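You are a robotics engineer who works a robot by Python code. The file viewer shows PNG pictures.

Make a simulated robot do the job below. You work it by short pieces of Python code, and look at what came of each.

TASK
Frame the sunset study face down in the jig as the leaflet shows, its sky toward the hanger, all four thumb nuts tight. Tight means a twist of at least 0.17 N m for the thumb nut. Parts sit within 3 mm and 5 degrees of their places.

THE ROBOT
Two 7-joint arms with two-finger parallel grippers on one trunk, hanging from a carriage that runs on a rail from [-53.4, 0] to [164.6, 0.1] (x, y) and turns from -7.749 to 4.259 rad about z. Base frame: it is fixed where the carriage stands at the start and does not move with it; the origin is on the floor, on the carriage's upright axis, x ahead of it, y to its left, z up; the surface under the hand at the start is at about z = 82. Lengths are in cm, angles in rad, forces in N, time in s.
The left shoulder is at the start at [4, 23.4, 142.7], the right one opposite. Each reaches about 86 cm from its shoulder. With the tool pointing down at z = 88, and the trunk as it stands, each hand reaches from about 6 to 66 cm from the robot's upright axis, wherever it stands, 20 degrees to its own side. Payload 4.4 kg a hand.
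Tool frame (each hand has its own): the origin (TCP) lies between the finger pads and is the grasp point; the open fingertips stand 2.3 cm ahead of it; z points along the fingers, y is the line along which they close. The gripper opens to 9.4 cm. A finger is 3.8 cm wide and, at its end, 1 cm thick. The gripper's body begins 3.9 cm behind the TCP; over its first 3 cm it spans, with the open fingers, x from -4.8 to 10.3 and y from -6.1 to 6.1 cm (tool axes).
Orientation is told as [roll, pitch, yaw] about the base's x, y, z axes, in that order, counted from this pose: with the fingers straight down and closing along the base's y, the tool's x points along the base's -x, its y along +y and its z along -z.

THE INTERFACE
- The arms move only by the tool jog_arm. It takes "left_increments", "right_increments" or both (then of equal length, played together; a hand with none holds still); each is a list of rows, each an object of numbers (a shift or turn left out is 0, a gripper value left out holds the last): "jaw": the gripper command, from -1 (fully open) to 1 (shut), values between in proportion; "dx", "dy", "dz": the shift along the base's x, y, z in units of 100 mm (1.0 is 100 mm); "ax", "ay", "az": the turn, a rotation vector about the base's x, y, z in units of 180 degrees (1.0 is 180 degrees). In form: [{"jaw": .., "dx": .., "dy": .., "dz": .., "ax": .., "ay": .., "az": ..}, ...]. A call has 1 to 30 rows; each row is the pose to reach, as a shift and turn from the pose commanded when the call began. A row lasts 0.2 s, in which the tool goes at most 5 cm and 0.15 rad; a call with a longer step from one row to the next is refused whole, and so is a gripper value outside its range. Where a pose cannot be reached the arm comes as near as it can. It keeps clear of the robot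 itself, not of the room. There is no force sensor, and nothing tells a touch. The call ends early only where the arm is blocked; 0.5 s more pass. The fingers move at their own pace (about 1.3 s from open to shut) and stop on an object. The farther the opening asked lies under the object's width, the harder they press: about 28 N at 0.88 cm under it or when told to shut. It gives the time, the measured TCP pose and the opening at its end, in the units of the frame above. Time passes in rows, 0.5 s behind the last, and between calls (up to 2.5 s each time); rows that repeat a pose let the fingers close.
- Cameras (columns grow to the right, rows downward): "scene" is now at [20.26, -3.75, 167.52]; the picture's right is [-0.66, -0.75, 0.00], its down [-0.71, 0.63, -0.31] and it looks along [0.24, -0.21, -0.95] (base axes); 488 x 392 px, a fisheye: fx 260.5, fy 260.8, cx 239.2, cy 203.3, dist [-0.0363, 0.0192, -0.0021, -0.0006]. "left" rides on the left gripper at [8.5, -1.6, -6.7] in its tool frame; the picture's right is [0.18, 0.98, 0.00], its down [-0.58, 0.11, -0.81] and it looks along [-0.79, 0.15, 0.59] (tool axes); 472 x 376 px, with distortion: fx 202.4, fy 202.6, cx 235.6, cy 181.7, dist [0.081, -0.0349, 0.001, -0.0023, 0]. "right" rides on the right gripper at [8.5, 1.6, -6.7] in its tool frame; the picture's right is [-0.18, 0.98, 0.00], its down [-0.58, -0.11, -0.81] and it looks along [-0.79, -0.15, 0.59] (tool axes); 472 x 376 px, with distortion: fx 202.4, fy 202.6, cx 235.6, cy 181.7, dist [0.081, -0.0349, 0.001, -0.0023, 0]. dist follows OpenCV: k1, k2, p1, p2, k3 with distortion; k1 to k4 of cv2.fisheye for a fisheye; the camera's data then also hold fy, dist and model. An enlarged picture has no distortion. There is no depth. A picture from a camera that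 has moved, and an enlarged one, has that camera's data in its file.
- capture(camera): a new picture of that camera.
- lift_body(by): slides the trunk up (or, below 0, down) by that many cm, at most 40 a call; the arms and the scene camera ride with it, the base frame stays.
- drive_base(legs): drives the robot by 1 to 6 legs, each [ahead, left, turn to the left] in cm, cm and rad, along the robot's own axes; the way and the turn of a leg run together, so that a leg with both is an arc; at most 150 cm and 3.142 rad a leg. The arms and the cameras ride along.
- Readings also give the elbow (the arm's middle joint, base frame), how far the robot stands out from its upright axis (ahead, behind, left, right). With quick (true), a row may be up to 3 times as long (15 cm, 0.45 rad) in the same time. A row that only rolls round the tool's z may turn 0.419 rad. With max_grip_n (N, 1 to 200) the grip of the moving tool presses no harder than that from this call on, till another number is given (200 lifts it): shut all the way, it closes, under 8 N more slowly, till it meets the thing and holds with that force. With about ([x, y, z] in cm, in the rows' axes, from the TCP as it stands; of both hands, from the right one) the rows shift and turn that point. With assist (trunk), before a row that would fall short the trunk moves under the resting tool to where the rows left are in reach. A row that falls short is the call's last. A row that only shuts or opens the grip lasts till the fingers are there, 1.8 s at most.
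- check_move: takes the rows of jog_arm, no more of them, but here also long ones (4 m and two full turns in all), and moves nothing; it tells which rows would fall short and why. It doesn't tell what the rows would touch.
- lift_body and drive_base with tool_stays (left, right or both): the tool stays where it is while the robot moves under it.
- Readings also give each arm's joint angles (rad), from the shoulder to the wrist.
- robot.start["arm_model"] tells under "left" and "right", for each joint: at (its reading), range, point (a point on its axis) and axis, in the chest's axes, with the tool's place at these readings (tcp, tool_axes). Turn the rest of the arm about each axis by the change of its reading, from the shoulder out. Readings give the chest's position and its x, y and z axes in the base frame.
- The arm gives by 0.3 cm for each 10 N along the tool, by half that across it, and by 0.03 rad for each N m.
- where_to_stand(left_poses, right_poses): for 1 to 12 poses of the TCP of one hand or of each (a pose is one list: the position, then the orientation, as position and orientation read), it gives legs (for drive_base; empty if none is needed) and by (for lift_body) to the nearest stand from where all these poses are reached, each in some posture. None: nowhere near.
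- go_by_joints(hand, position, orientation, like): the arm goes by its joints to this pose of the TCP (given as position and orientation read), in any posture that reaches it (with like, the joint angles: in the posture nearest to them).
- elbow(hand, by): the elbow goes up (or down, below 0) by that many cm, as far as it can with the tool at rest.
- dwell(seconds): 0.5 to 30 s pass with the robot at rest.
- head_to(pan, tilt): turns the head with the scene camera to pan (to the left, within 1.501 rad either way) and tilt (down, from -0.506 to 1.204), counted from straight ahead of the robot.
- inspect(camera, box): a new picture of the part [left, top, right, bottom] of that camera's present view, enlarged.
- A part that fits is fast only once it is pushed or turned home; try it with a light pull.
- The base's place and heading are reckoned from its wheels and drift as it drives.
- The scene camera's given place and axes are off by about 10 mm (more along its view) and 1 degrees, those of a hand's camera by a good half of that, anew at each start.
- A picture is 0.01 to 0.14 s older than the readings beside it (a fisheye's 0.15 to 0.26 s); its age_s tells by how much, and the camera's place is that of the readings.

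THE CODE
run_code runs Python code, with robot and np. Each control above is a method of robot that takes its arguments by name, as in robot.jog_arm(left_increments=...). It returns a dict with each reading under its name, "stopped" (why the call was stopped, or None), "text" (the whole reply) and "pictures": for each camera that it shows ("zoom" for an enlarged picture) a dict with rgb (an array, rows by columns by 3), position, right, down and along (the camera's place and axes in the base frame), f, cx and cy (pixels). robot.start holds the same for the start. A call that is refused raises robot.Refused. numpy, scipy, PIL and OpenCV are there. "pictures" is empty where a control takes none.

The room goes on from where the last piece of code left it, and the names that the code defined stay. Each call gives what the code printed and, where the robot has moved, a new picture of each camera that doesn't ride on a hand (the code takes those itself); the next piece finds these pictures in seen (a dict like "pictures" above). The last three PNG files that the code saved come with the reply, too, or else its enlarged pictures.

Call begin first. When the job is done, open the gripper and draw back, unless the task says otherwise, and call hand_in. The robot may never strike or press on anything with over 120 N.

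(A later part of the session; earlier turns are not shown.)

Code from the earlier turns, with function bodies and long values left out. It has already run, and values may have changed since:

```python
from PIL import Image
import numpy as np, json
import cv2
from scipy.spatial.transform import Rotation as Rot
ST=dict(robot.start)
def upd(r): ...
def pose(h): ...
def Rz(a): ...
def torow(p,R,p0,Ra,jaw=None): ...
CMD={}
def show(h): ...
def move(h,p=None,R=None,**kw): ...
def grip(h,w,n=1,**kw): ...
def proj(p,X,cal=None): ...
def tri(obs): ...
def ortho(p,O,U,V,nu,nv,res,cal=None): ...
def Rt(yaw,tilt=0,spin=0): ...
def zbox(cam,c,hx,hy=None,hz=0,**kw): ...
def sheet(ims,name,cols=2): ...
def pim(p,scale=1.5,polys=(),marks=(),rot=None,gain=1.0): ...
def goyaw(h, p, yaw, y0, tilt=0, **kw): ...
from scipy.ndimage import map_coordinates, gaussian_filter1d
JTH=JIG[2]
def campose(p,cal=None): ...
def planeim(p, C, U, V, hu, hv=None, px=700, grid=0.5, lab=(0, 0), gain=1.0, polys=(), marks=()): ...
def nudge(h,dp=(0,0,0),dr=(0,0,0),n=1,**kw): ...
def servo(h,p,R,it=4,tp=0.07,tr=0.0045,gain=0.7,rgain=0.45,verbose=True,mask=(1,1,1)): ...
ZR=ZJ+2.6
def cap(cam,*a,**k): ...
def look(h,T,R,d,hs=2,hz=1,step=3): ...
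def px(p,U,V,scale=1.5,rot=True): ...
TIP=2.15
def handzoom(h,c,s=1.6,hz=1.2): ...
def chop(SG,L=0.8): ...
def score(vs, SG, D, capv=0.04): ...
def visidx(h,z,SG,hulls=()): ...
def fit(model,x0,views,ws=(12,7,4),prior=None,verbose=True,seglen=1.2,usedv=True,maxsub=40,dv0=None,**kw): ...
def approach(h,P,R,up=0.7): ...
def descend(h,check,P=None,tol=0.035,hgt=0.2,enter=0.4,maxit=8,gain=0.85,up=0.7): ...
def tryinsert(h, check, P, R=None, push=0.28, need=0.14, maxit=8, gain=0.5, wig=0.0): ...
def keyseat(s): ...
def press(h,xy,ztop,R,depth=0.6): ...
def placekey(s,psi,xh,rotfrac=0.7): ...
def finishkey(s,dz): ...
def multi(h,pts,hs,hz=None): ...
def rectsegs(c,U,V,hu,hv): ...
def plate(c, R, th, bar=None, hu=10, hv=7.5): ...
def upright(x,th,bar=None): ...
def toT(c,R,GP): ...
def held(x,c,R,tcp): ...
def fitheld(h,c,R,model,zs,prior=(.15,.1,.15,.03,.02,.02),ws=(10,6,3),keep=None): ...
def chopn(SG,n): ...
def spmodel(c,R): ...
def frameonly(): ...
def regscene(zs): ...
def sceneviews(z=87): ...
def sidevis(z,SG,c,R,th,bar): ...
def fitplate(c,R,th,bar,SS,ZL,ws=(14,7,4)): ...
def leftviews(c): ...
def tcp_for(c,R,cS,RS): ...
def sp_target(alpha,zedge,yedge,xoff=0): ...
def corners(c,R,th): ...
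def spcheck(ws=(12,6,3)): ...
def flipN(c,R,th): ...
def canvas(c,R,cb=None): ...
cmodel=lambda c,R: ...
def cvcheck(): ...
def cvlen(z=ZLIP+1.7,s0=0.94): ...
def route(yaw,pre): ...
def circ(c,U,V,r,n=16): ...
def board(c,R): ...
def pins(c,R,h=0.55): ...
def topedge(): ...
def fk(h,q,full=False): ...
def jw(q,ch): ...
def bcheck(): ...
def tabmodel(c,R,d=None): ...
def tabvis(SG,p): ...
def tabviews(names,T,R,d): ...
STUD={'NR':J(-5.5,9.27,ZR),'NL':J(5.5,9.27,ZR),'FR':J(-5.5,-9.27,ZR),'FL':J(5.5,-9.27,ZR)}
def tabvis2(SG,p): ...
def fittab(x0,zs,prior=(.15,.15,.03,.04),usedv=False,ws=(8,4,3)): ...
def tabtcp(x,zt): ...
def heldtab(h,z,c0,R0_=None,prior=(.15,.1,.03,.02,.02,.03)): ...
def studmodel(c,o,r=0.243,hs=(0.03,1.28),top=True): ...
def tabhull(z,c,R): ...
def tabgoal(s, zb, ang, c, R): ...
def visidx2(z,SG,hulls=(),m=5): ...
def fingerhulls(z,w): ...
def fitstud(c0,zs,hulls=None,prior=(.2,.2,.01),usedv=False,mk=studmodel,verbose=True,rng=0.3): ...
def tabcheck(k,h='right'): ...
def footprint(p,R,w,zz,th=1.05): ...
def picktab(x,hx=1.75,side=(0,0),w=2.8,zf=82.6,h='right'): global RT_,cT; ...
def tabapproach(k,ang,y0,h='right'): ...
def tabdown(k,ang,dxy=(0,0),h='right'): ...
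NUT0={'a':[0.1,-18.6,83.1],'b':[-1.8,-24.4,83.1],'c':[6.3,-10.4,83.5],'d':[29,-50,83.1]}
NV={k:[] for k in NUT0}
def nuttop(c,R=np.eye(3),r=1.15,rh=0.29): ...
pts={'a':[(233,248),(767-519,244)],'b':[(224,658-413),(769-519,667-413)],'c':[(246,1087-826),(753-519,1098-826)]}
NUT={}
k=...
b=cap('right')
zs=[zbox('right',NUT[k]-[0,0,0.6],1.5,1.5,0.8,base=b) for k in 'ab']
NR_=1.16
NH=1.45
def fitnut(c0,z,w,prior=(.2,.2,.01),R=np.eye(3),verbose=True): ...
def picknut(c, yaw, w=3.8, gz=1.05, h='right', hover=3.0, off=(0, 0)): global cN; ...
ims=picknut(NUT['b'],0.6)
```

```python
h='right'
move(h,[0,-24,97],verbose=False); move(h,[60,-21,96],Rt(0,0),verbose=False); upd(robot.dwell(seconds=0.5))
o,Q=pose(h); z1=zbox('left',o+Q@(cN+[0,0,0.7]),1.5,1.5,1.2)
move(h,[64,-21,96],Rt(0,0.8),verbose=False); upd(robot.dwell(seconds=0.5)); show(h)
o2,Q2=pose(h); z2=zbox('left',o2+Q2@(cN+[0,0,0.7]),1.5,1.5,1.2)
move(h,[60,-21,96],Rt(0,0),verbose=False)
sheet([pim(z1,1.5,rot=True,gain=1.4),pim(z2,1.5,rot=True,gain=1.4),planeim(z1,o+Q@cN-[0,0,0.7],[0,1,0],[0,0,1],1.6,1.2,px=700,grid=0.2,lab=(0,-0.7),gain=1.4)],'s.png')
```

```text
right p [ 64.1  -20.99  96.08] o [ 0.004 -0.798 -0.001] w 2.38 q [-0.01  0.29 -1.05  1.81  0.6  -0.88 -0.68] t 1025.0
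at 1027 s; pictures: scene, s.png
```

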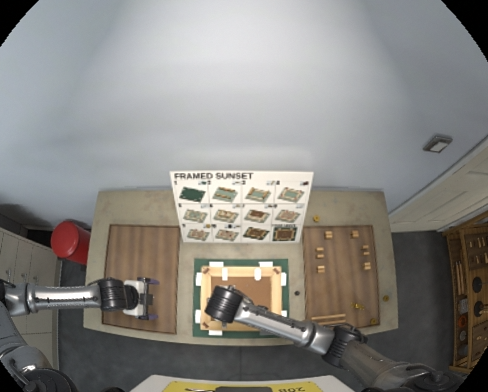

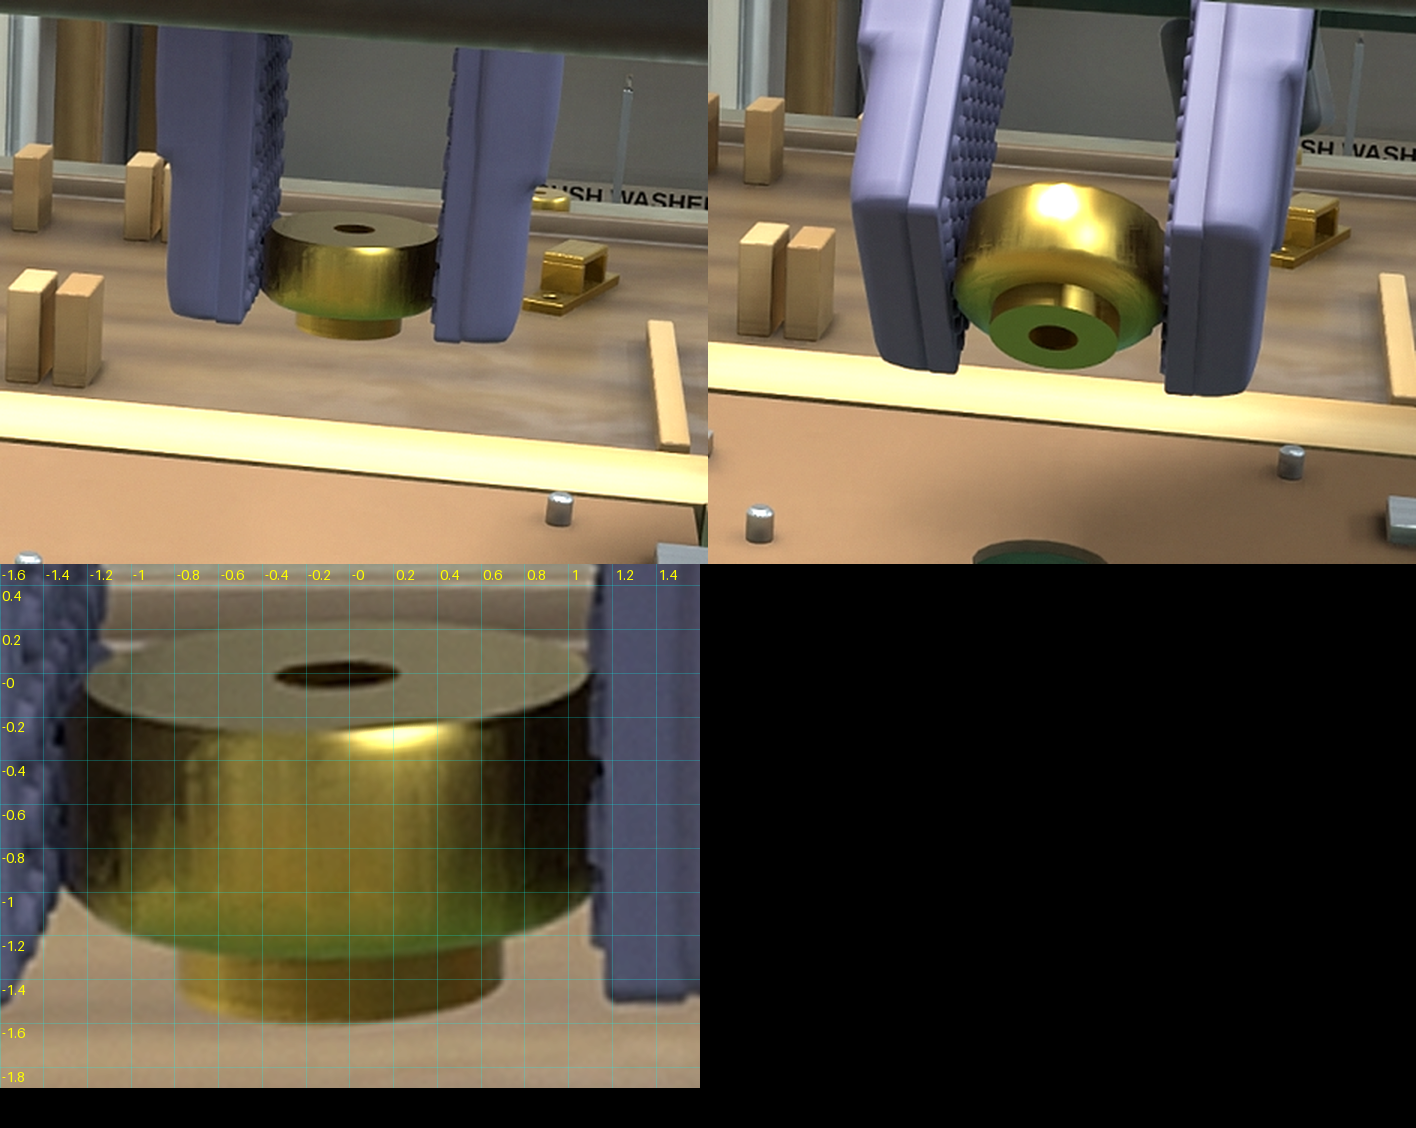

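```python
for j in robot.start['arm_model']['right']['joints'] if 'joints' in robot.start['arm_model']['right'] else [robot.start['arm_model']['right']]: print(j)
ZT=ZR+0.35; ZS=ZR+1.4
TANG={'FR':np.pi/2,'FL':np.pi/2,'NR':-np.pi/2,'NL':-np.pi/2}
def nuthull(z,c):
    o,Q=z['tcp']; cc=o+Q@c
    return np.concatenate([circ(cc+Q[:,2]*d,Q[:,0],Q[:,1],r,24)[:,0] for d,r in ((0,1.25),(1.05,1.25),(NH,0.76))])
def nutgoal(s,zb,yaw,c):
    Q=Rt(yaw); return np.r_[s[:2],zb+NH]-Q@c,Q
def studmodel2(c,o,r=0.243):
    S=studmodel(c,o,r,hs=(0.5,1.28)); return np.concatenate([S[:10],S[15:]])
def fittab2(x0,z,hulls,prior=(.2,.2,.03,.03),rng=0.3,verbose=False):
    m=lambda x:chop(tabmodel(x[:3],Rz(x[3]))[:4],0.32); x0=np.array(x0,float); SG=m(x0)
    vs=[(z,visidx2(z,SG,hulls,m=10))]
    g=np.arange(-rng,rng+.001,0.02); D_=np.array([[a,b,0] for a in g for b in g]); sc=score(vs,SG,D_); sc=sc/sc.max()-0.003*((D_/0.07)**2).sum(1); x0[:3]+=D_[np.argmax(sc)]
    vs=[(z,visidx2(z,m(x0),hulls,m=8))]
    x=fit(m,x0,vs,ws=(5,3),prior=prior,usedv=False,seglen=0.35,verbose=verbose,thr=1.5)
    return x,m(x)[vs[0][1]]
k='FR'; yaw=np.pi/2
p,R=nutgoal(STUD[k],ZS+1.8,yaw,cN)
goyaw(h,np.r_[p[:2],96],yaw,0,verbose=False); move(h,p,R,step=1.0,verbose=False); servo(h,p,R)
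z=zbox(h,STUD[k]+[0,0,1.2],1.4,1.4,1.3); HH=[nuthull(z,cN)]+fingerhulls(z,2.4)
s,ims=fitstud(STUD[k],[z],[HH],mk=studmodel2); xt,S=fittab2(np.r_[s[:2],ZT,TANG[k]],z,HH,verbose=True); print(s-STUD[k],s[:2]-xt[:2])
sheet(ims+[pim(z,1.5,polys=S,gain=1.2)],'s.png')
```

```text
{'at': [0.40527, 1.15663, -0.54699, 1.85947, 1.1767, -1.5797, 0.47874], 'range': [[-1.15192, 2.96706], [-0.40143, 2.56563], [-2.56563, 2.56563], [0.03491, 2.51327], [-2.86234, 2.86234], [-2.00713, 2.00713], [-3.00197, 3.00197]], 'point': [[4.0, -16.14, 0.0], [4.0, -23.43, 0.0], [5.78, -33.72, -4.15], [12.98, -57.07, -14.16], [23.56, -54.82, -15.27], [43.2, -44.61, -15.08], [43.2, -44.62, -20.58]], 'axis': [[0.0, -1.0, 0.0], [-0.919, 0.0, -0.3942], [0.1586, -0.9155, -0.3698], [0.1698, -0.3437, 0.9236], [0.8872, 0.4612, 0.0085], [0.4612, -0.8873, 0.0008], [0.0001, -0.0008, -1.0]], 'slides': [False, False, False, False, False, False, False], 'tcp': [43.2, -44.62, -31.28], 'tool_axes': [[-1.0, -0.0007, -0.0001], [-0.0007, 1.0, -0.0008], [0.0001, -0.0008, -1.0]]}
right at [ 50.09 -31.54  92.43] err [ 0.05 -0.03 -0.07] [ 0.003  -0.003  -0.0002] bias [ 0.05 -0.03 -0.07]
fit n 14 med 0.2 p90 0.78 [ 49.999 -31.565  86.53 ]
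fit n 14 med 0.04 p90 0.08 [ 50.021 -31.603  86.88    1.579]
[-0.13940394 -0.03190863  0.00009928] [-0.02191537  0.03856454]
at 1031 s; pictures: scene, s.png
```

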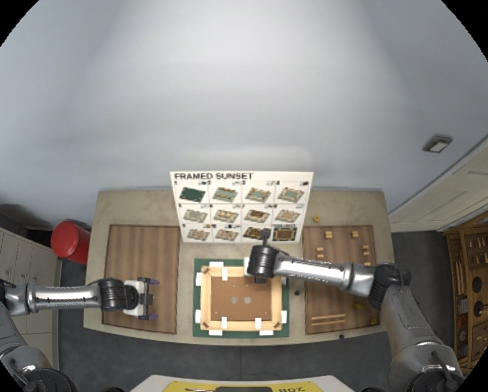

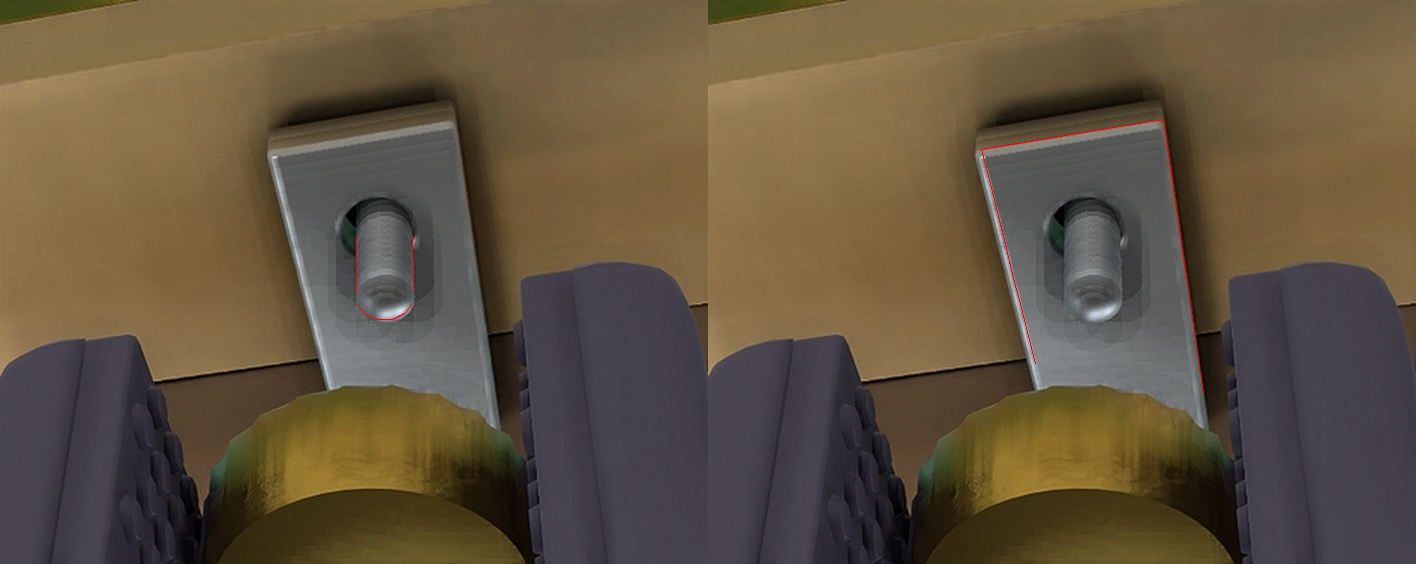

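```python
SOFF={k:s[:2]-xt[:2]}; TP={k:xt.copy()}
def nutcheck(k,h='right',w=2.4,verbose=True):
    z=handzoom(h,cN+[0.6,0,1.8],1.3,1.0); o,Q=z['tcp']; HH=[nuthull(z,cN)]+fingerhulls(z,w)
    xt,S=fittab2(TP[k],z,HH,prior=(.2,.2,.01,.01))
    b=o+Q@(cN+[0,0,NH]); e=np.r_[xt[:2]+SOFF[k]-b[:2],ZS-b[2]]
    if verbose: print('e',e.round(3),'tab',(xt-TP[k]).round(3))
    return e,pim(z,1.5,polys=S,gain=1.2)
p,R=nutgoal(s,ZS+0.25,yaw,cN); nudge(h,p-pose(h)[0],n=4); ims=[]
for i in range(6):
    e,im=nutcheck(k)
    if np.hypot(*e[:2])<0.05: break
    nudge(h,[e[0]*0.6,e[1]*0.6,0])
ims.append(im); show(h); print(CMD[h][0])
nudge(h,[0,0,e[2]-0.2],n=4); e,im=nutcheck(k); ims.append(im); show(h); print(CMD[h][0])
sheet(ims,'s.png')
```

```text
e [-0.155  0.028 -0.167] tab [ 0.035 -0.129  0.001  0.001]
e [-0.006  0.059 -0.096] tab [-0.1   -0.025  0.002  0.001]
e [-0.003  0.071 -0.204] tab [ 0.01  -0.002  0.002 -0.   ]
e [-0.013 -0.146 -0.039] tab [ 0.144  0.002  0.001 -0.001]
e [-0.    -0.023 -0.247] tab [0.135 0.014 0.002 0.001]
right p [ 50.17 -31.68  90.72] o [0.003 0.003 1.571] w 2.38 q [ 0.53  0.4  -1.48  1.64  0.58 -1.33 -1.82] t 1034.8
[ 49.9538951  -31.63380994  90.74602953]
e [0.006 0.075 0.151] tab [ 0.11  -0.048 -0.    -0.001]
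right p [ 50.14 -31.6   90.47] o [0.003 0.001 1.571] w 2.38 q [ 0.53  0.39 -1.49  1.62  0.58 -1.32 -1.83] t 1035.7
[ 49.9538951  -31.63380994  90.29916012]
at 1036 s; pictures: scene, s.png
```

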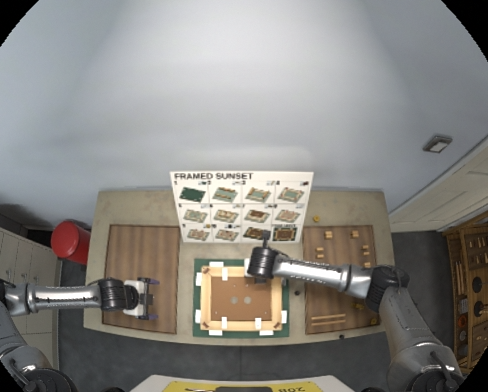

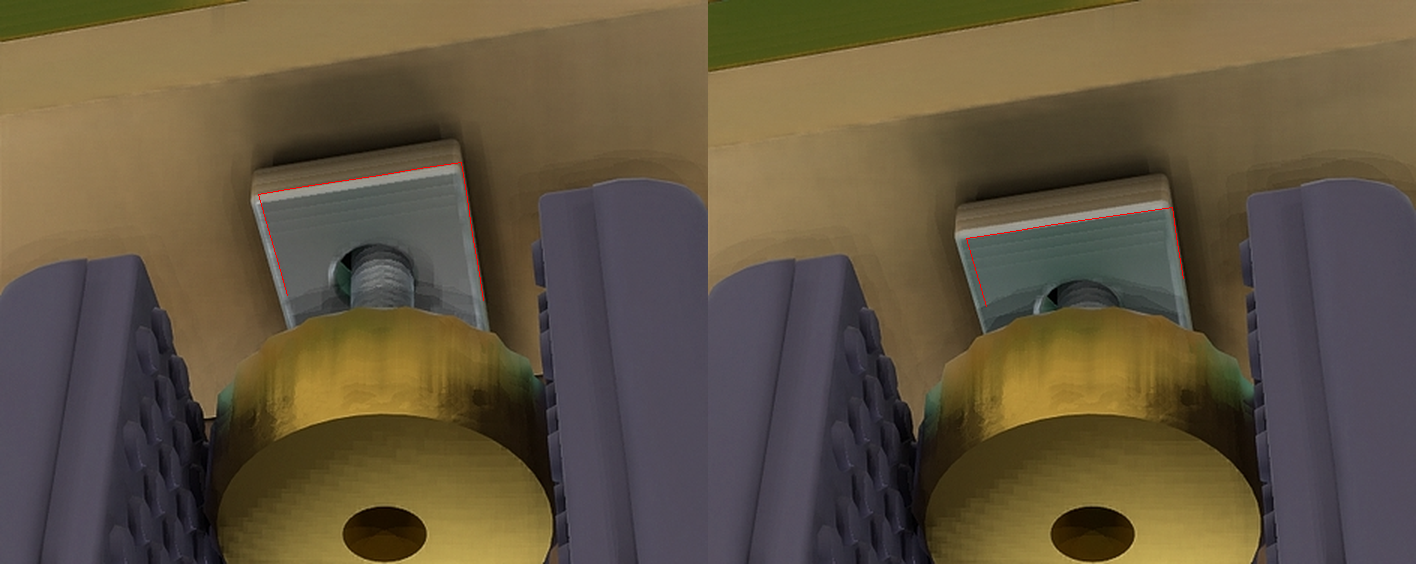

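```python
YAW={'right':yaw}
def turn(h,dyaw,dz=0.0,dxy=(0,0),step=0.3,c=None,**kw):
    # roll about the nut's axis (c: its place in the tool), in chunks below 3 rad
    c=np.zeros(3) if c is None else np.r_[c[:2],0]
    n=max(1,int(np.ceil(abs(dyaw)/step))); p0,R0_=CMD[h]; a=p0+R0_@c
    poses=[]
    for i in range(1,n+1):
        R=Rz(dyaw*i/n)@R0_; poses.append((a+np.r_[np.array(dxy,float),dz]*i/n-R@c,R))
    per=max(1,int(3.0/(abs(dyaw)/n+1e-9))); per=min(per,30); nch=int(np.ceil(n/per)); per=int(np.ceil(n/nch))
    for i in range(0,n,per):
        ch=poses[i:i+per]; p0,Ra=CMD[h]
        r=upd(robot.jog_arm(**{h+'_increments':[torow(p,R,p0,Ra) for p,R in ch]},**kw))
        extra=[l for l in r['text'].split('\n') if l.split(':')[0] not in ST]
        if extra: print('NOTE',extra)
        if r['stopped']: print('STOPPED',r['stopped']); show(h); raise RuntimeError('stopped')
        CMD[h]=ch[-1]; YAW[h]+=dyaw*len(ch)/n
def leftside(k,gain=1.5,hs=1.3):
    z=zbox('left',STUD[k]+[0,0,1.4],hs,hs,1.5); o,_=campose(z); d=STUD[k]-o; d[2]=0; d/=np.linalg.norm(d); U=np.cross(d,[0,0,1])
    return z,planeim(z,STUD[k]+[0,0,1.4],U,[0,0,1],2.2,1.75,px=708,grid=0.5,lab=(0,1.4),gain=gain)
turn(h,-np.pi/2,dz=-0.1,c=cN,step=0.15); show(h); print(CMD[h][0])
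zl,im=leftside(k); z=handzoom(h,cN+[0.6,0,1.8],1.3,1.0)
sheet([im,pim(z,1.5,gain=1.2)],'s.png')
```

```text
right p [ 50.03 -31.7   90.15] o [0.001 0.006 0.002] w 2.38 q [ 0.21  0.29 -1.02  1.62  0.33 -1.48 -0.59] t 1038.4
[ 49.90571325 -31.59807501  90.19916012]
at 1038 s; pictures: scene, s.png
```

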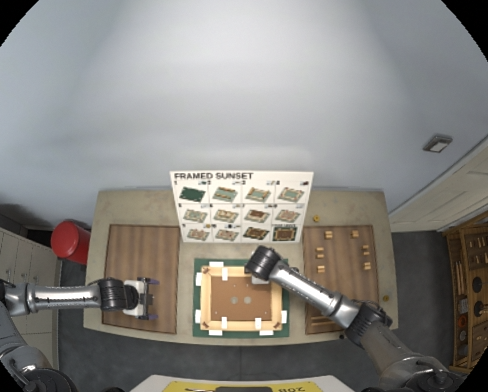

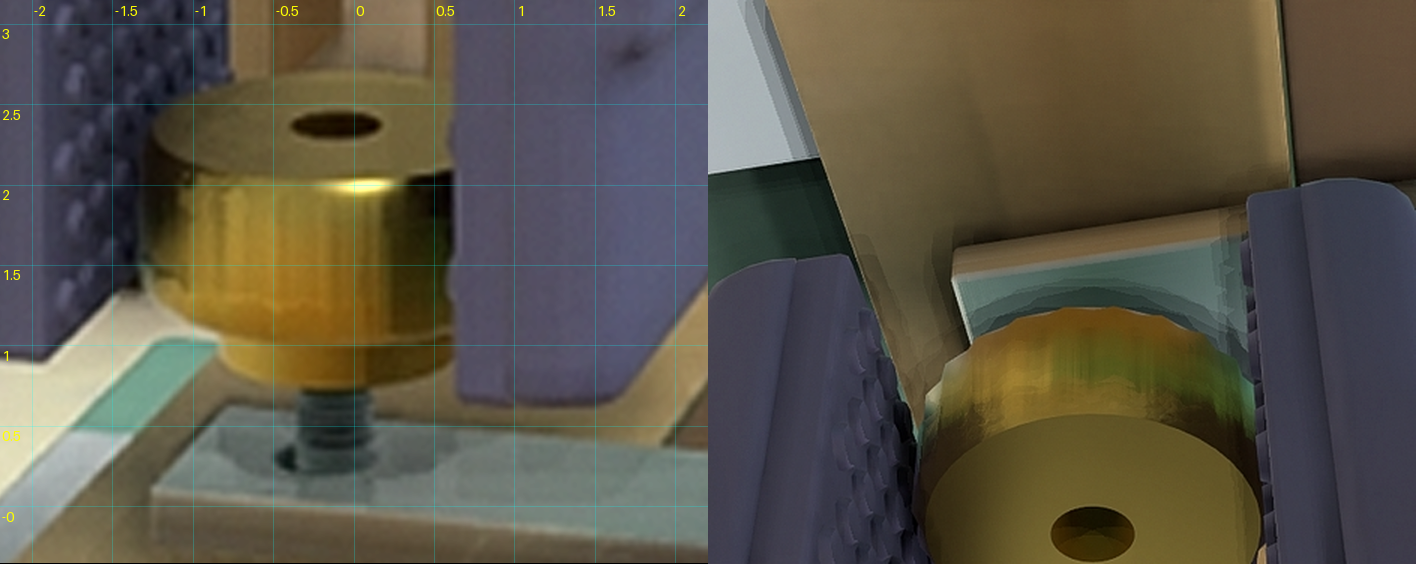

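```python
def nutz(k,save=None):
    # height of the dark mark on the nut's top and of the tab, in the left camera's vertical plane through the stud
    z,im=leftside(k); o,_=campose(z); d=STUD[k]-o; d[2]=0; d/=np.linalg.norm(d); U=np.cross(d,[0,0,1])
    res=0.01; a,m=ortho(z,STUD[k]+[0,0,3.2]-0.7*U,U,[0,0,-1],140,180,res); g=a.astype(float).mean(2)
    ker=np.zeros((31,81),np.float32); cv2.ellipse(ker,(40,15),(27,8),0,0,360,1,-1); ker=ker/ker.sum()-(1-ker)/(1-ker).sum()
    sc=cv2.filter2D(g.astype(np.float32),-1,ker); v,u=np.unravel_index(np.argmin(sc[15:-15,30:-30]),sc[15:-15,30:-30].shape); v+=15;u+=30
    return np.array([u*res-0.7,3.2-v*res,-sc[v,u]]).round(2),im
ims=[]
a,im=nutz(k); print(a); ims.append(im)
nudge(h,[0.05,0,-0.25],n=3); a,im=nutz(k); print(a,pose(h)[0].round(2),CMD[h][0].round(2)); ims.append(im)
sheet(ims,'s.png')
```

```text
[-0.11  2.37 45.68]
[-0.16  2.12 46.42] [ 50.11 -31.67  89.97] [ 49.96 -31.6   89.95]
at 1039 s; pictures: scene, s.png
```

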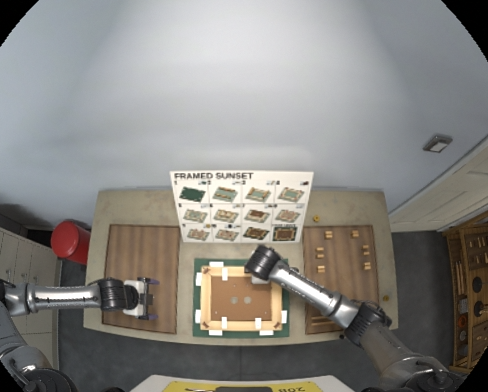

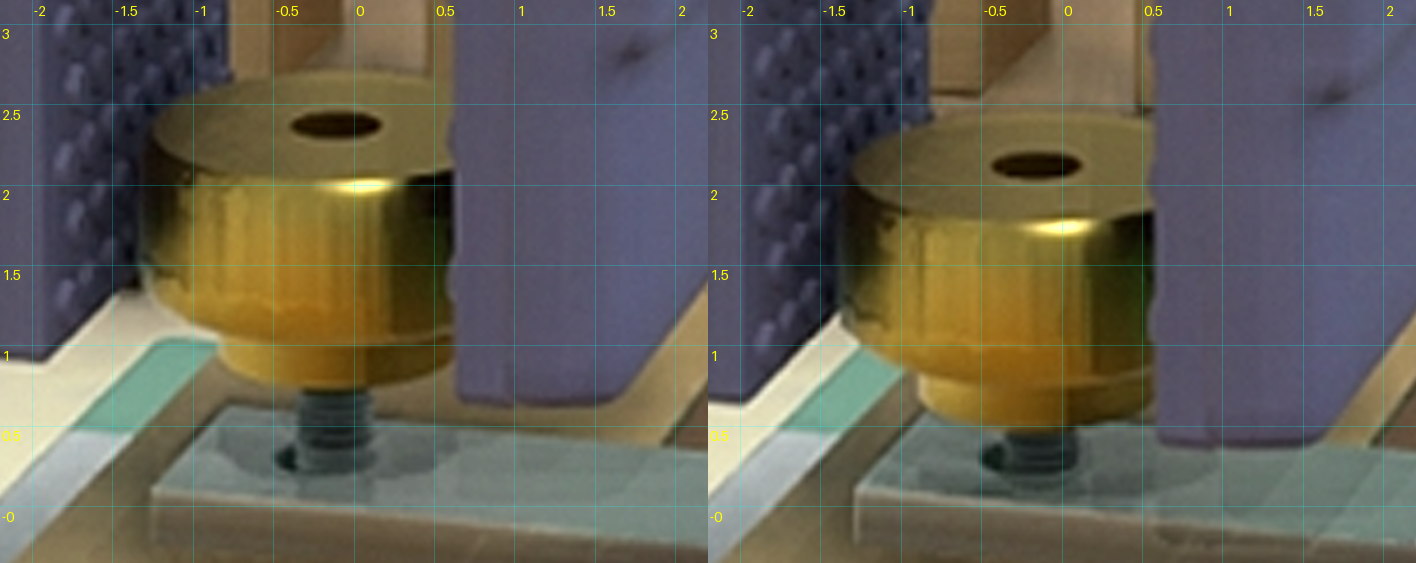

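```python
ims=[]
for i in range(2):
    nudge(h,[0.0,0.02,-0.17],n=2); a,im=nutz(k); print(a,pose(h)[0].round(2),CMD[h][0].round(2)); ims.append(im)
ims.append(pim(handzoom(h,cN+[0.6,0,1.8],1.3,1.0),1.5,gain=1.2))
sheet(ims,'s.png')
```

```text
[-0.14  2.   45.01] [ 50.03 -31.63  89.74] [ 49.96 -31.58  89.78]
[-0.13  2.   43.48] [ 50.02 -31.63  89.74] [ 49.96 -31.56  89.61]
at 1041 s; pictures: scene, s.png
```

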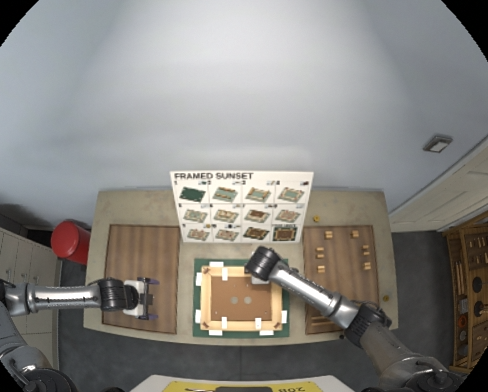

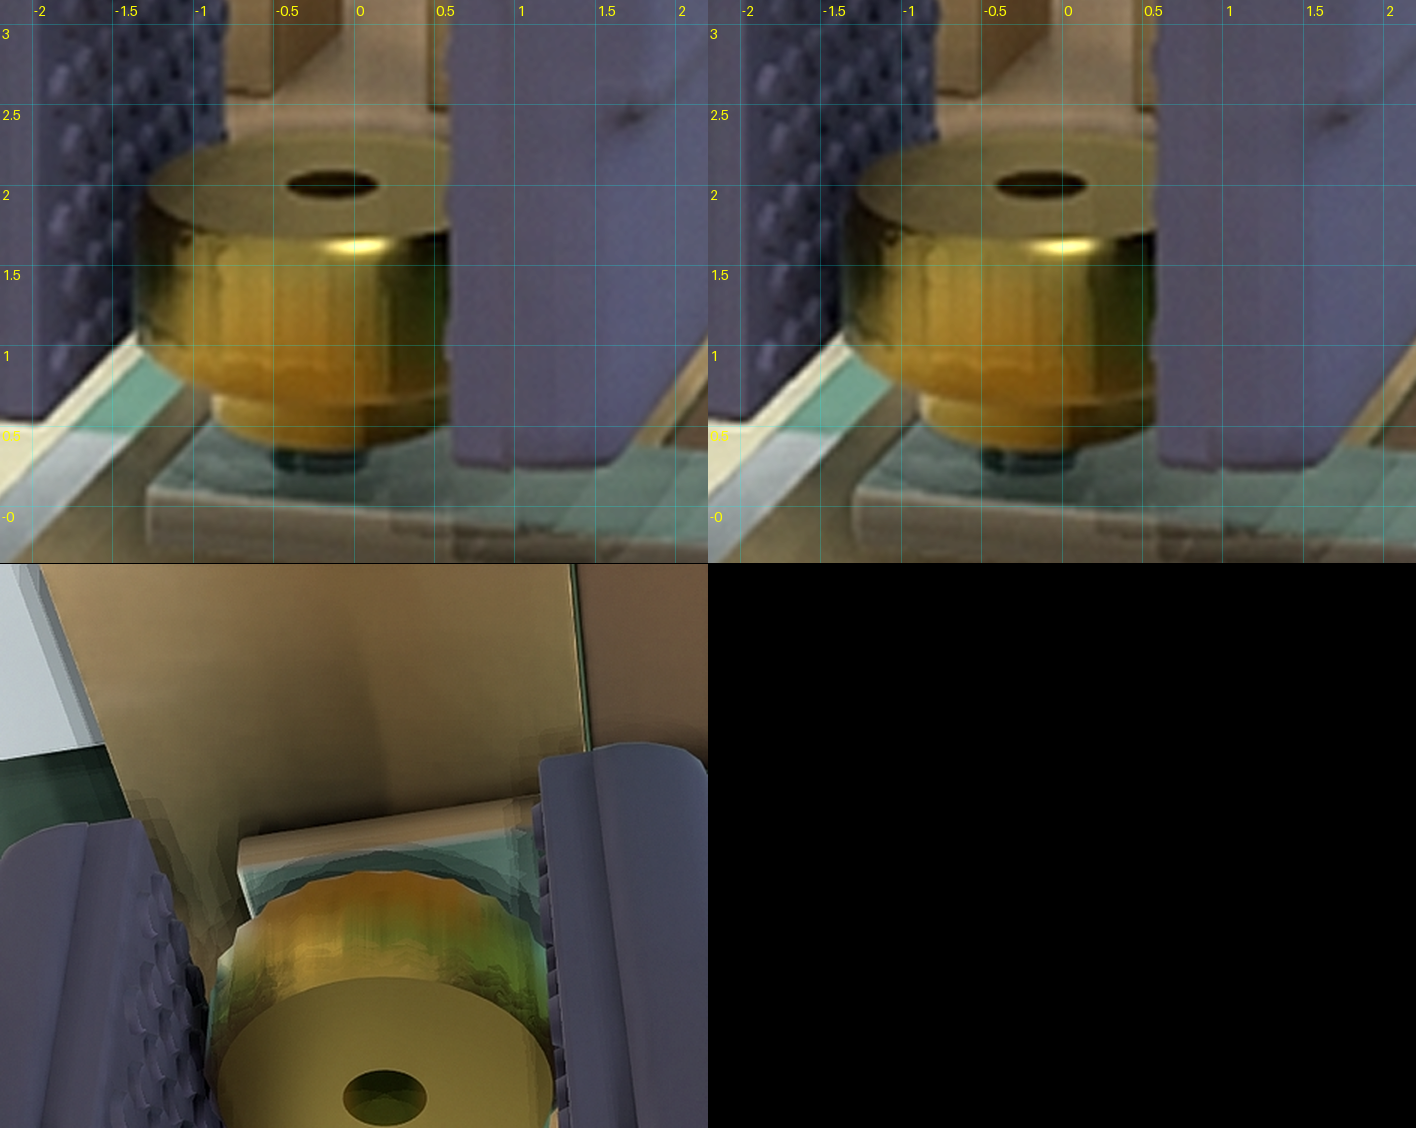

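```python
def yawerr(h):
    return Rot.from_matrix(pose(h)[1]@CMD[h][1].T).as_rotvec()
turn(h,-2.9-YAW[h],dz=-0.03,c=cN,step=0.25); show(h); print(yawerr(h).round(4),CMD[h][0].round(2))
a,im=nutz(k); print(a)
sheet([im,pim(handzoom(h,cN+[0.6,0,1.8],1.3,1.0),1.5,gain=1.2)],'s.png')
```

```text
right p [ 50.   -31.65  89.69] o [-0.005  0.002 -2.897] w 2.38 q [-0.15 -0.16 -0.34  1.6  -0.2  -1.52  1.65] t 1043.5
[ 0.0053 -0.0007  0.003 ] [ 50.04 -31.54  89.58]
[-0.14  1.96 47.55]
at 1043 s; pictures: scene, s.png
```

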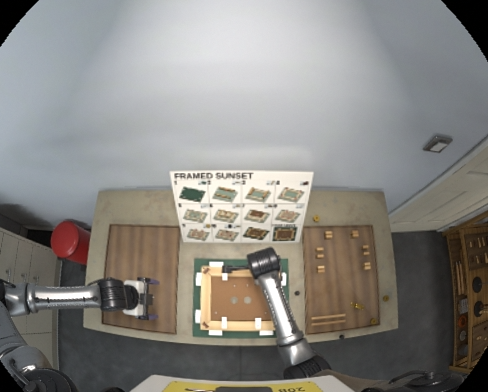

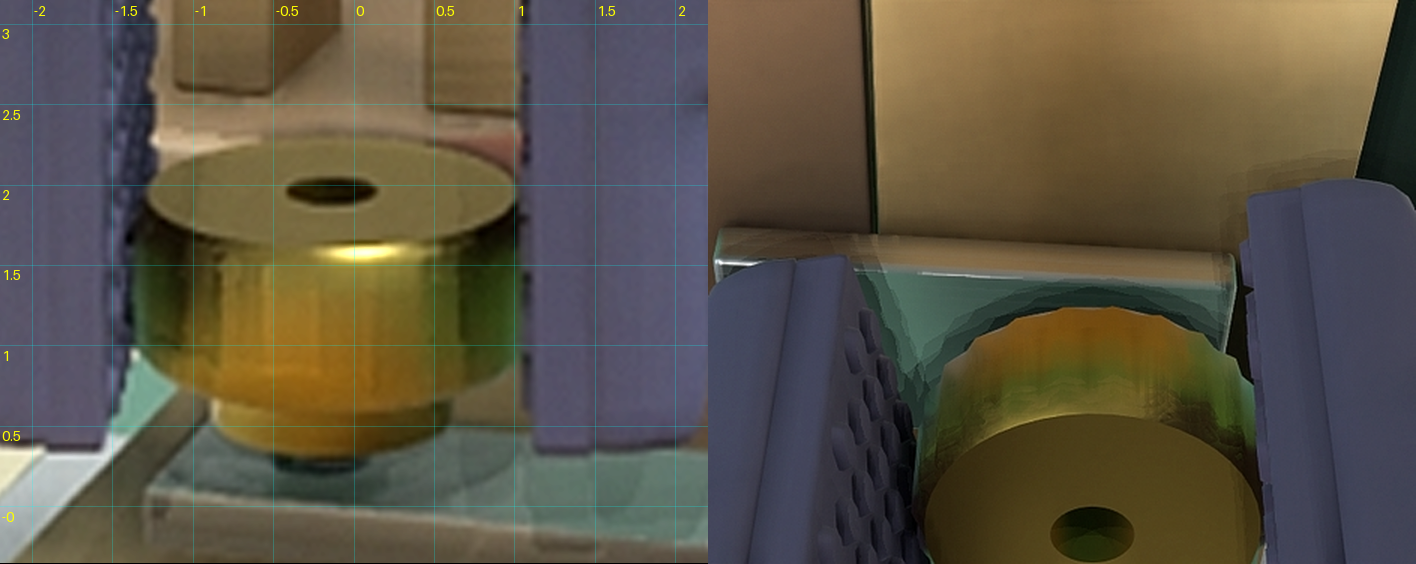

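```python
def center_on_nut(k,gap,h='right',w=3.4,gz=1.0,tol=0.045,maxit=5):
    global cN
    c=np.r_[STUD[k][:2],ZT+NH+gap]
    for i in range(maxit):
        z=handzoom(h,[0,0,TIP-gz],1.5,0.6); x,im=fitnut(c,z,w,verbose=False); o,Q=z['tcp']; ct=Q.T@(x-o)
        if abs(ct[0])<tol*1.5 and abs(ct[1])<tol and abs(ct[2]-(TIP-gz))<0.2: break
        if i<maxit-1: nudge(h,Q@[ct[0]*0.6,ct[1]*0.6,(ct[2]-(TIP-gz))*0.5])
    print('  centred',ct.round(2),'its',i,'nut',(x-c).round(2)); cN=ct.copy(); cN[1]=0
    return im
def regrip(k,gap,yaw1,force,h='right'):
    grip(h,3.4,n=1)
    turn(h,yaw1-YAW[h],step=0.4,dz=0)
    im=center_on_nut(k,gap,h)
    grip(h,0,n=1,max_grip_n=force); upd(robot.dwell(seconds=0.5))
    return im
nudge(h,[0,0,0.1])
im0=regrip(k,0.2,2.2,12); show(h)
ims=[im0]
for y1 in (0.24,-2.9):
    turn(h,y1-YAW[h],dz=-0.08*(YAW[h]-y1)/6.283,c=cN,step=0.3); a,im=nutz(k); ims.append(im); print(y1,a,yawerr(h).round(4),pose(h)[0].round(2),CMD[h][0].round(2),ST['right_grip_width'])
ims.append(pim(handzoom(h,cN+[0.6,0,1.8],1.3,1.0),1.5,gain=1.2))
sheet(ims,'s.png')
```

```text
right grip 3.39 None
  centred [0.08 0.05 1.09] its 4 nut [-0.12 -0.07  0.  ]
right grip 2.42 None
right p [ 49.98 -31.57  89.72] o [0.004 0.002 2.201] w 2.42 q [ 0.75  0.38 -1.8   1.61  0.71 -1.17 -2.26] t 1052.1
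0.24 [-0.13  1.93 46.39] [0.0024 0.0027 0.001 ] [ 49.97 -31.63  89.59] [ 50.08 -31.57  89.72] 2.34
-2.9 [-0.14  1.89 43.91] [ 0.0015  0.0024 -0.004 ] [ 49.96 -31.65  89.54] [ 49.93 -31.61  89.68] 2.33
at 1057 s; pictures: scene, s.png
```

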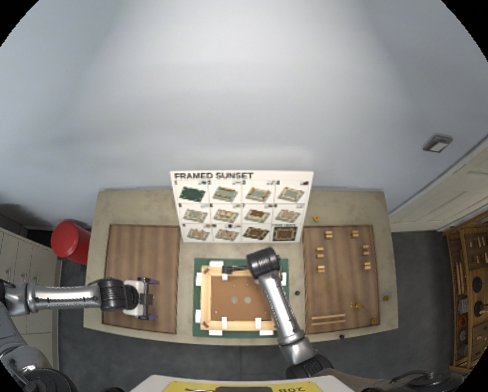

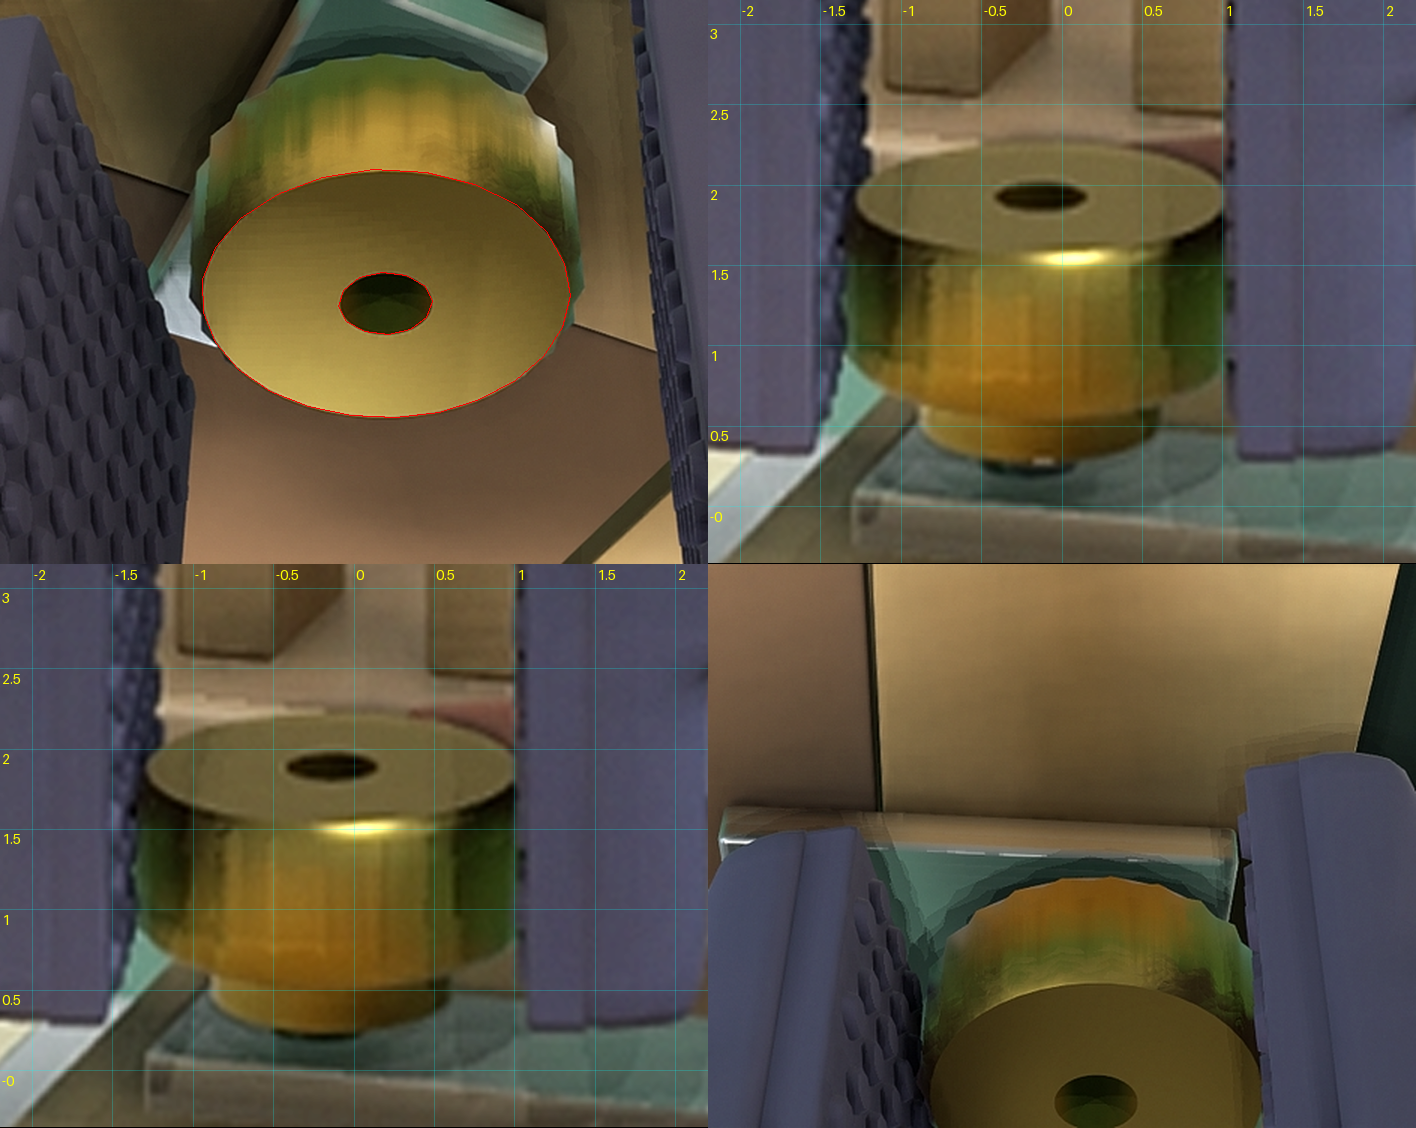

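```python
def stroke(k,gap,force,y0=2.2,ys=(0.24,-2.9),h='right',step=0.3):
    im0=regrip(k,gap,y0,force); ims=[]
    for y1 in ys:
        turn(h,y1-YAW[h],dz=-0.08*(YAW[h]-y1)/6.283,c=cN,step=step); a,im=nutz(k); print(y1,a,yawerr(h).round(4),pose(h)[0].round(2),CMD[h][0].round(2),ST['right_grip_width'])
    return [im,pim(handzoom(h,cN+[0.6,0,1.8],1.3,1.0),1.5,gain=1.2)]
nudge(h,[0,0,-0.08])
ims=stroke(k,0.13,12)
ims+=stroke(k,0.065,12)
sheet(ims,'s.png')
```

```text
right grip 3.35 None
  centred [0.01 0.01 1.1 ] its 2 nut [-0.13 -0.04  0.  ]
right grip 2.4 None
0.24 [-0.14  1.86 47.07] [-0.0017  0.0027 -0.001 ] [ 50.08 -31.72  89.51] [ 50.01 -31.52  89.57] 2.4
-2.9 [-0.08  1.98 46.94] [-0.0003 -0.0032 -0.002 ] [ 49.94 -31.48  89.48] [ 49.99 -31.52  89.53] 2.4
right grip 3.4 None
  centred [-0.06 -0.    1.19] its 2 nut [-0.19  0.09  0.02]
right grip 2.43 None
0.24 [-0.08  2.05 43.42] [-0.0027  0.0024  0.    ] [ 49.81 -31.66  89.59] [ 49.79 -31.52  89.57] 2.34
-2.9 [-0.09  1.98 47.78] [ 0.0044 -0.001  -0.007 ] [ 50.15 -31.58  89.55] [ 49.89 -31.49  89.53] 2.35
at 1081 s; pictures: scene, s.png
```

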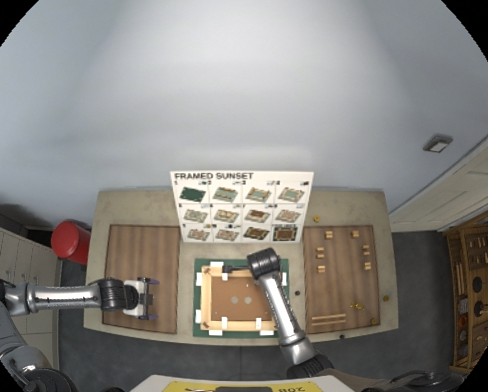

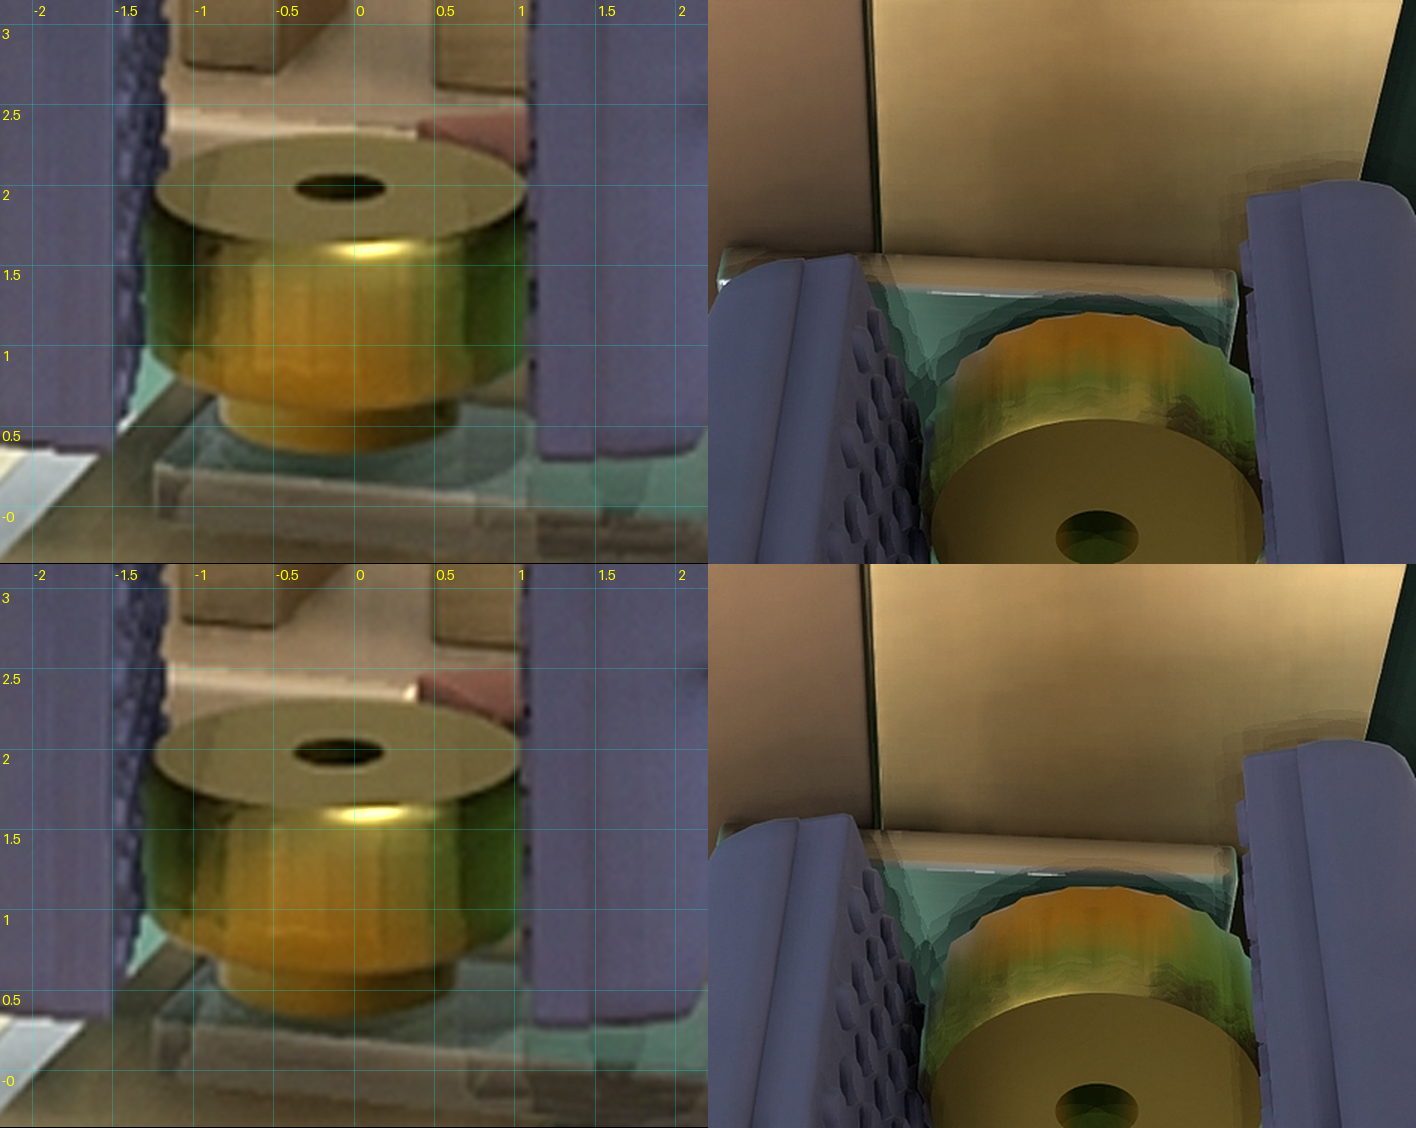

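```python
def polar(z,c,dz=0.95,r0=0.95,r1=1.5,a=1.0):
    o,Q=z['tcp']; th=np.linspace(-a,a,400); rr=np.linspace(r1,r0,110)
    X=o+(np.array(c)+np.stack([rr[:,None]*np.cos(th),rr[:,None]*np.sin(th),dz+0*rr[:,None]*th],-1))@Q.T
    q=proj(z,X); return cv2.remap(np.asarray(z['rgb']),q[...,0].astype(np.float32),q[...,1].astype(np.float32),cv2.INTER_LINEAR),th,rr
def knurl(h='right',z=None,w=2.4):
    z=z or handzoom(h,[0,0,1.6],1.3,0.6); o,Q=z['tcp']
    x,_=fitnut(o+Q@cN,z,w,verbose=False); c=Q.T@(x-o)
    P,th,rr=polar(z,c); f=P.astype(float); s=(f[...,0]-f[...,2])/(f.sum(2)+10)
    g=gaussian_filter1d(gaussian_filter1d(s,1.5,axis=0,order=1),1.5,axis=1); j=np.argmax(g[5:-5],0)+5; r=rr[j]
    ok=np.abs(th)<0.8; r0=r[ok]-np.polyval(np.polyfit(th[ok],r[ok],4),th[ok]); r0=np.clip(r0,-0.04,0.04)
    return P,th[ok],r0,c
P,th,r0,c=knurl(); print(c)
ns=np.arange(10,50); amp=[abs((r0*np.exp(1j*n*th)).mean()) for n in ns]; print(ns[np.argsort(amp)[::-1][:5]],np.round(max(amp),4))
Image.fromarray(P).resize((1200,330)).save('s.png'); print(ST['right_joint_angles'] if 'right_joint_angles' in ST else [kk for kk in ST])
```

```text
[-0.21217075  0.0097741   1.18467143]
[23 22 24 21 25] 0.0081
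['stopped', 'text', 'clock', 'left_position', 'left_orientation', 'left_grip_width', 'left_joint angles', 'left_elbow', 'right_position', 'right_orientation', 'right_grip_width', 'right_joint angles', 'right_elbow', 'trunk travel left (down, up)', 'robot x, y, heading', 'stands out', 'chest position', 'chest axes', 'head pan, tilt', 'pictures', 'arm_model', "right joints allow a turn about the tool's z of", "left joints allow a turn about the tool's z of", 'left hand out of reach, approached as far as the arm can', 'right hand out of reach, approached as far as the arm can']
at 1081 s; pictures: s.png
```

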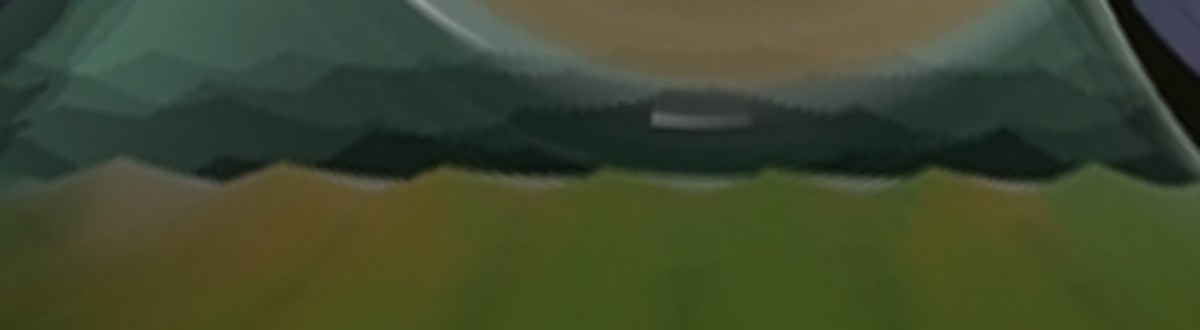

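```python
def phase(h='right'):
    P,th,r0,c=knurl(h); a=(r0*np.exp(1j*23.5*th)).mean(); return np.angle(a)/23.5,abs(a),c
def steps(k,n,d,h='right',stop=True,dzr=0.08):
    ph0,_,c=phase(h); out=[]
    for i in range(n):
        turn(h,-d,dz=-dzr*d/6.283,c=cN,step=0.15); ph,am,c=phase(h); dp=(ph-ph0+0.131)%0.262-0.131; ph0=ph
        print('  yaw %.2f slip %.3f amp %.4f'%(YAW[h],dp,am),'lag',yawerr(h).round(4),'c',c[:2].round(2),'w',ST[h+'_grip_width']); out.append(dp)
        if stop and len(out)>1 and abs(out[-1])>0.05 and abs(out[-2])>0.05: break
    return out
regrip(k,0.03,2.2,12)
o_=steps(k,13,0.39)
a,im=nutz(k); sheet([im,pim(handzoom(h,cN+[0.6,0,1.8],1.3,1.0),1.5,gain=1.2)],'s.png')
```

```text
right grip 3.37 None
  centred [-0.07  0.    1.19] its 4 nut [-0.09 -0.03  0.02]
right grip 2.43 None
  yaw 1.81 slip 0.012 amp 0.0121 lag [-0.0002  0.001   0.002 ] c [0.02 0.01] w 2.42
  yaw 1.42 slip 0.009 amp 0.0130 lag [-0.0065 -0.003  -0.002 ] c [0.01 0.01] w 2.42
  yaw 1.03 slip 0.051 amp 0.0078 lag [-0.0022 -0.0057 -0.006 ] c [-0.  0.] w 2.42
  yaw 0.64 slip -0.022 amp 0.0098 lag [-0.004 -0.003 -0.004] c [-0.01  0.01] w 2.41
  yaw 0.25 slip 0.044 amp 0.0083 lag [-0.0024 -0.0027  0.005 ] c [-0.08  0.01] w 2.39
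  yaw -0.14 slip 0.039 amp 0.0006 lag [0.0004 0.003  0.001 ] c [-0.09  0.01] w 2.39
  yaw -0.53 slip -0.034 amp 0.0104 lag [-0.0036 -0.0002 -0.002 ] c [-0.1   0.01] w 2.39
  yaw -0.92 slip -0.006 amp 0.0100 lag [-0.0032 -0.0024  0.001 ] c [-0.11  0.01] w 2.39
  yaw -1.31 slip 0.011 amp 0.0119 lag [-0.0005  0.0019 -0.    ] c [-0.11  0.01] w 2.39
  yaw -1.70 slip 0.009 amp 0.0108 lag [-0.0011 -0.0009 -0.005 ] c [-0.12  0.02] w 2.39
  yaw -2.09 slip -0.001 amp 0.0103 lag [ 0.0014  0.0004 -0.002 ] c [-0.12  0.01] w 2.39
  yaw -2.48 slip 0.008 amp 0.0093 lag [-0.0013 -0.0048  0.002 ] c [-0.12  0.01] w 2.39
  yaw -2.87 slip 0.002 amp 0.0089 lag [ 0.0005 -0.0019 -0.004 ] c [-0.11  0.01] w 2.39
at 1102 s; pictures: scene, s.png
```

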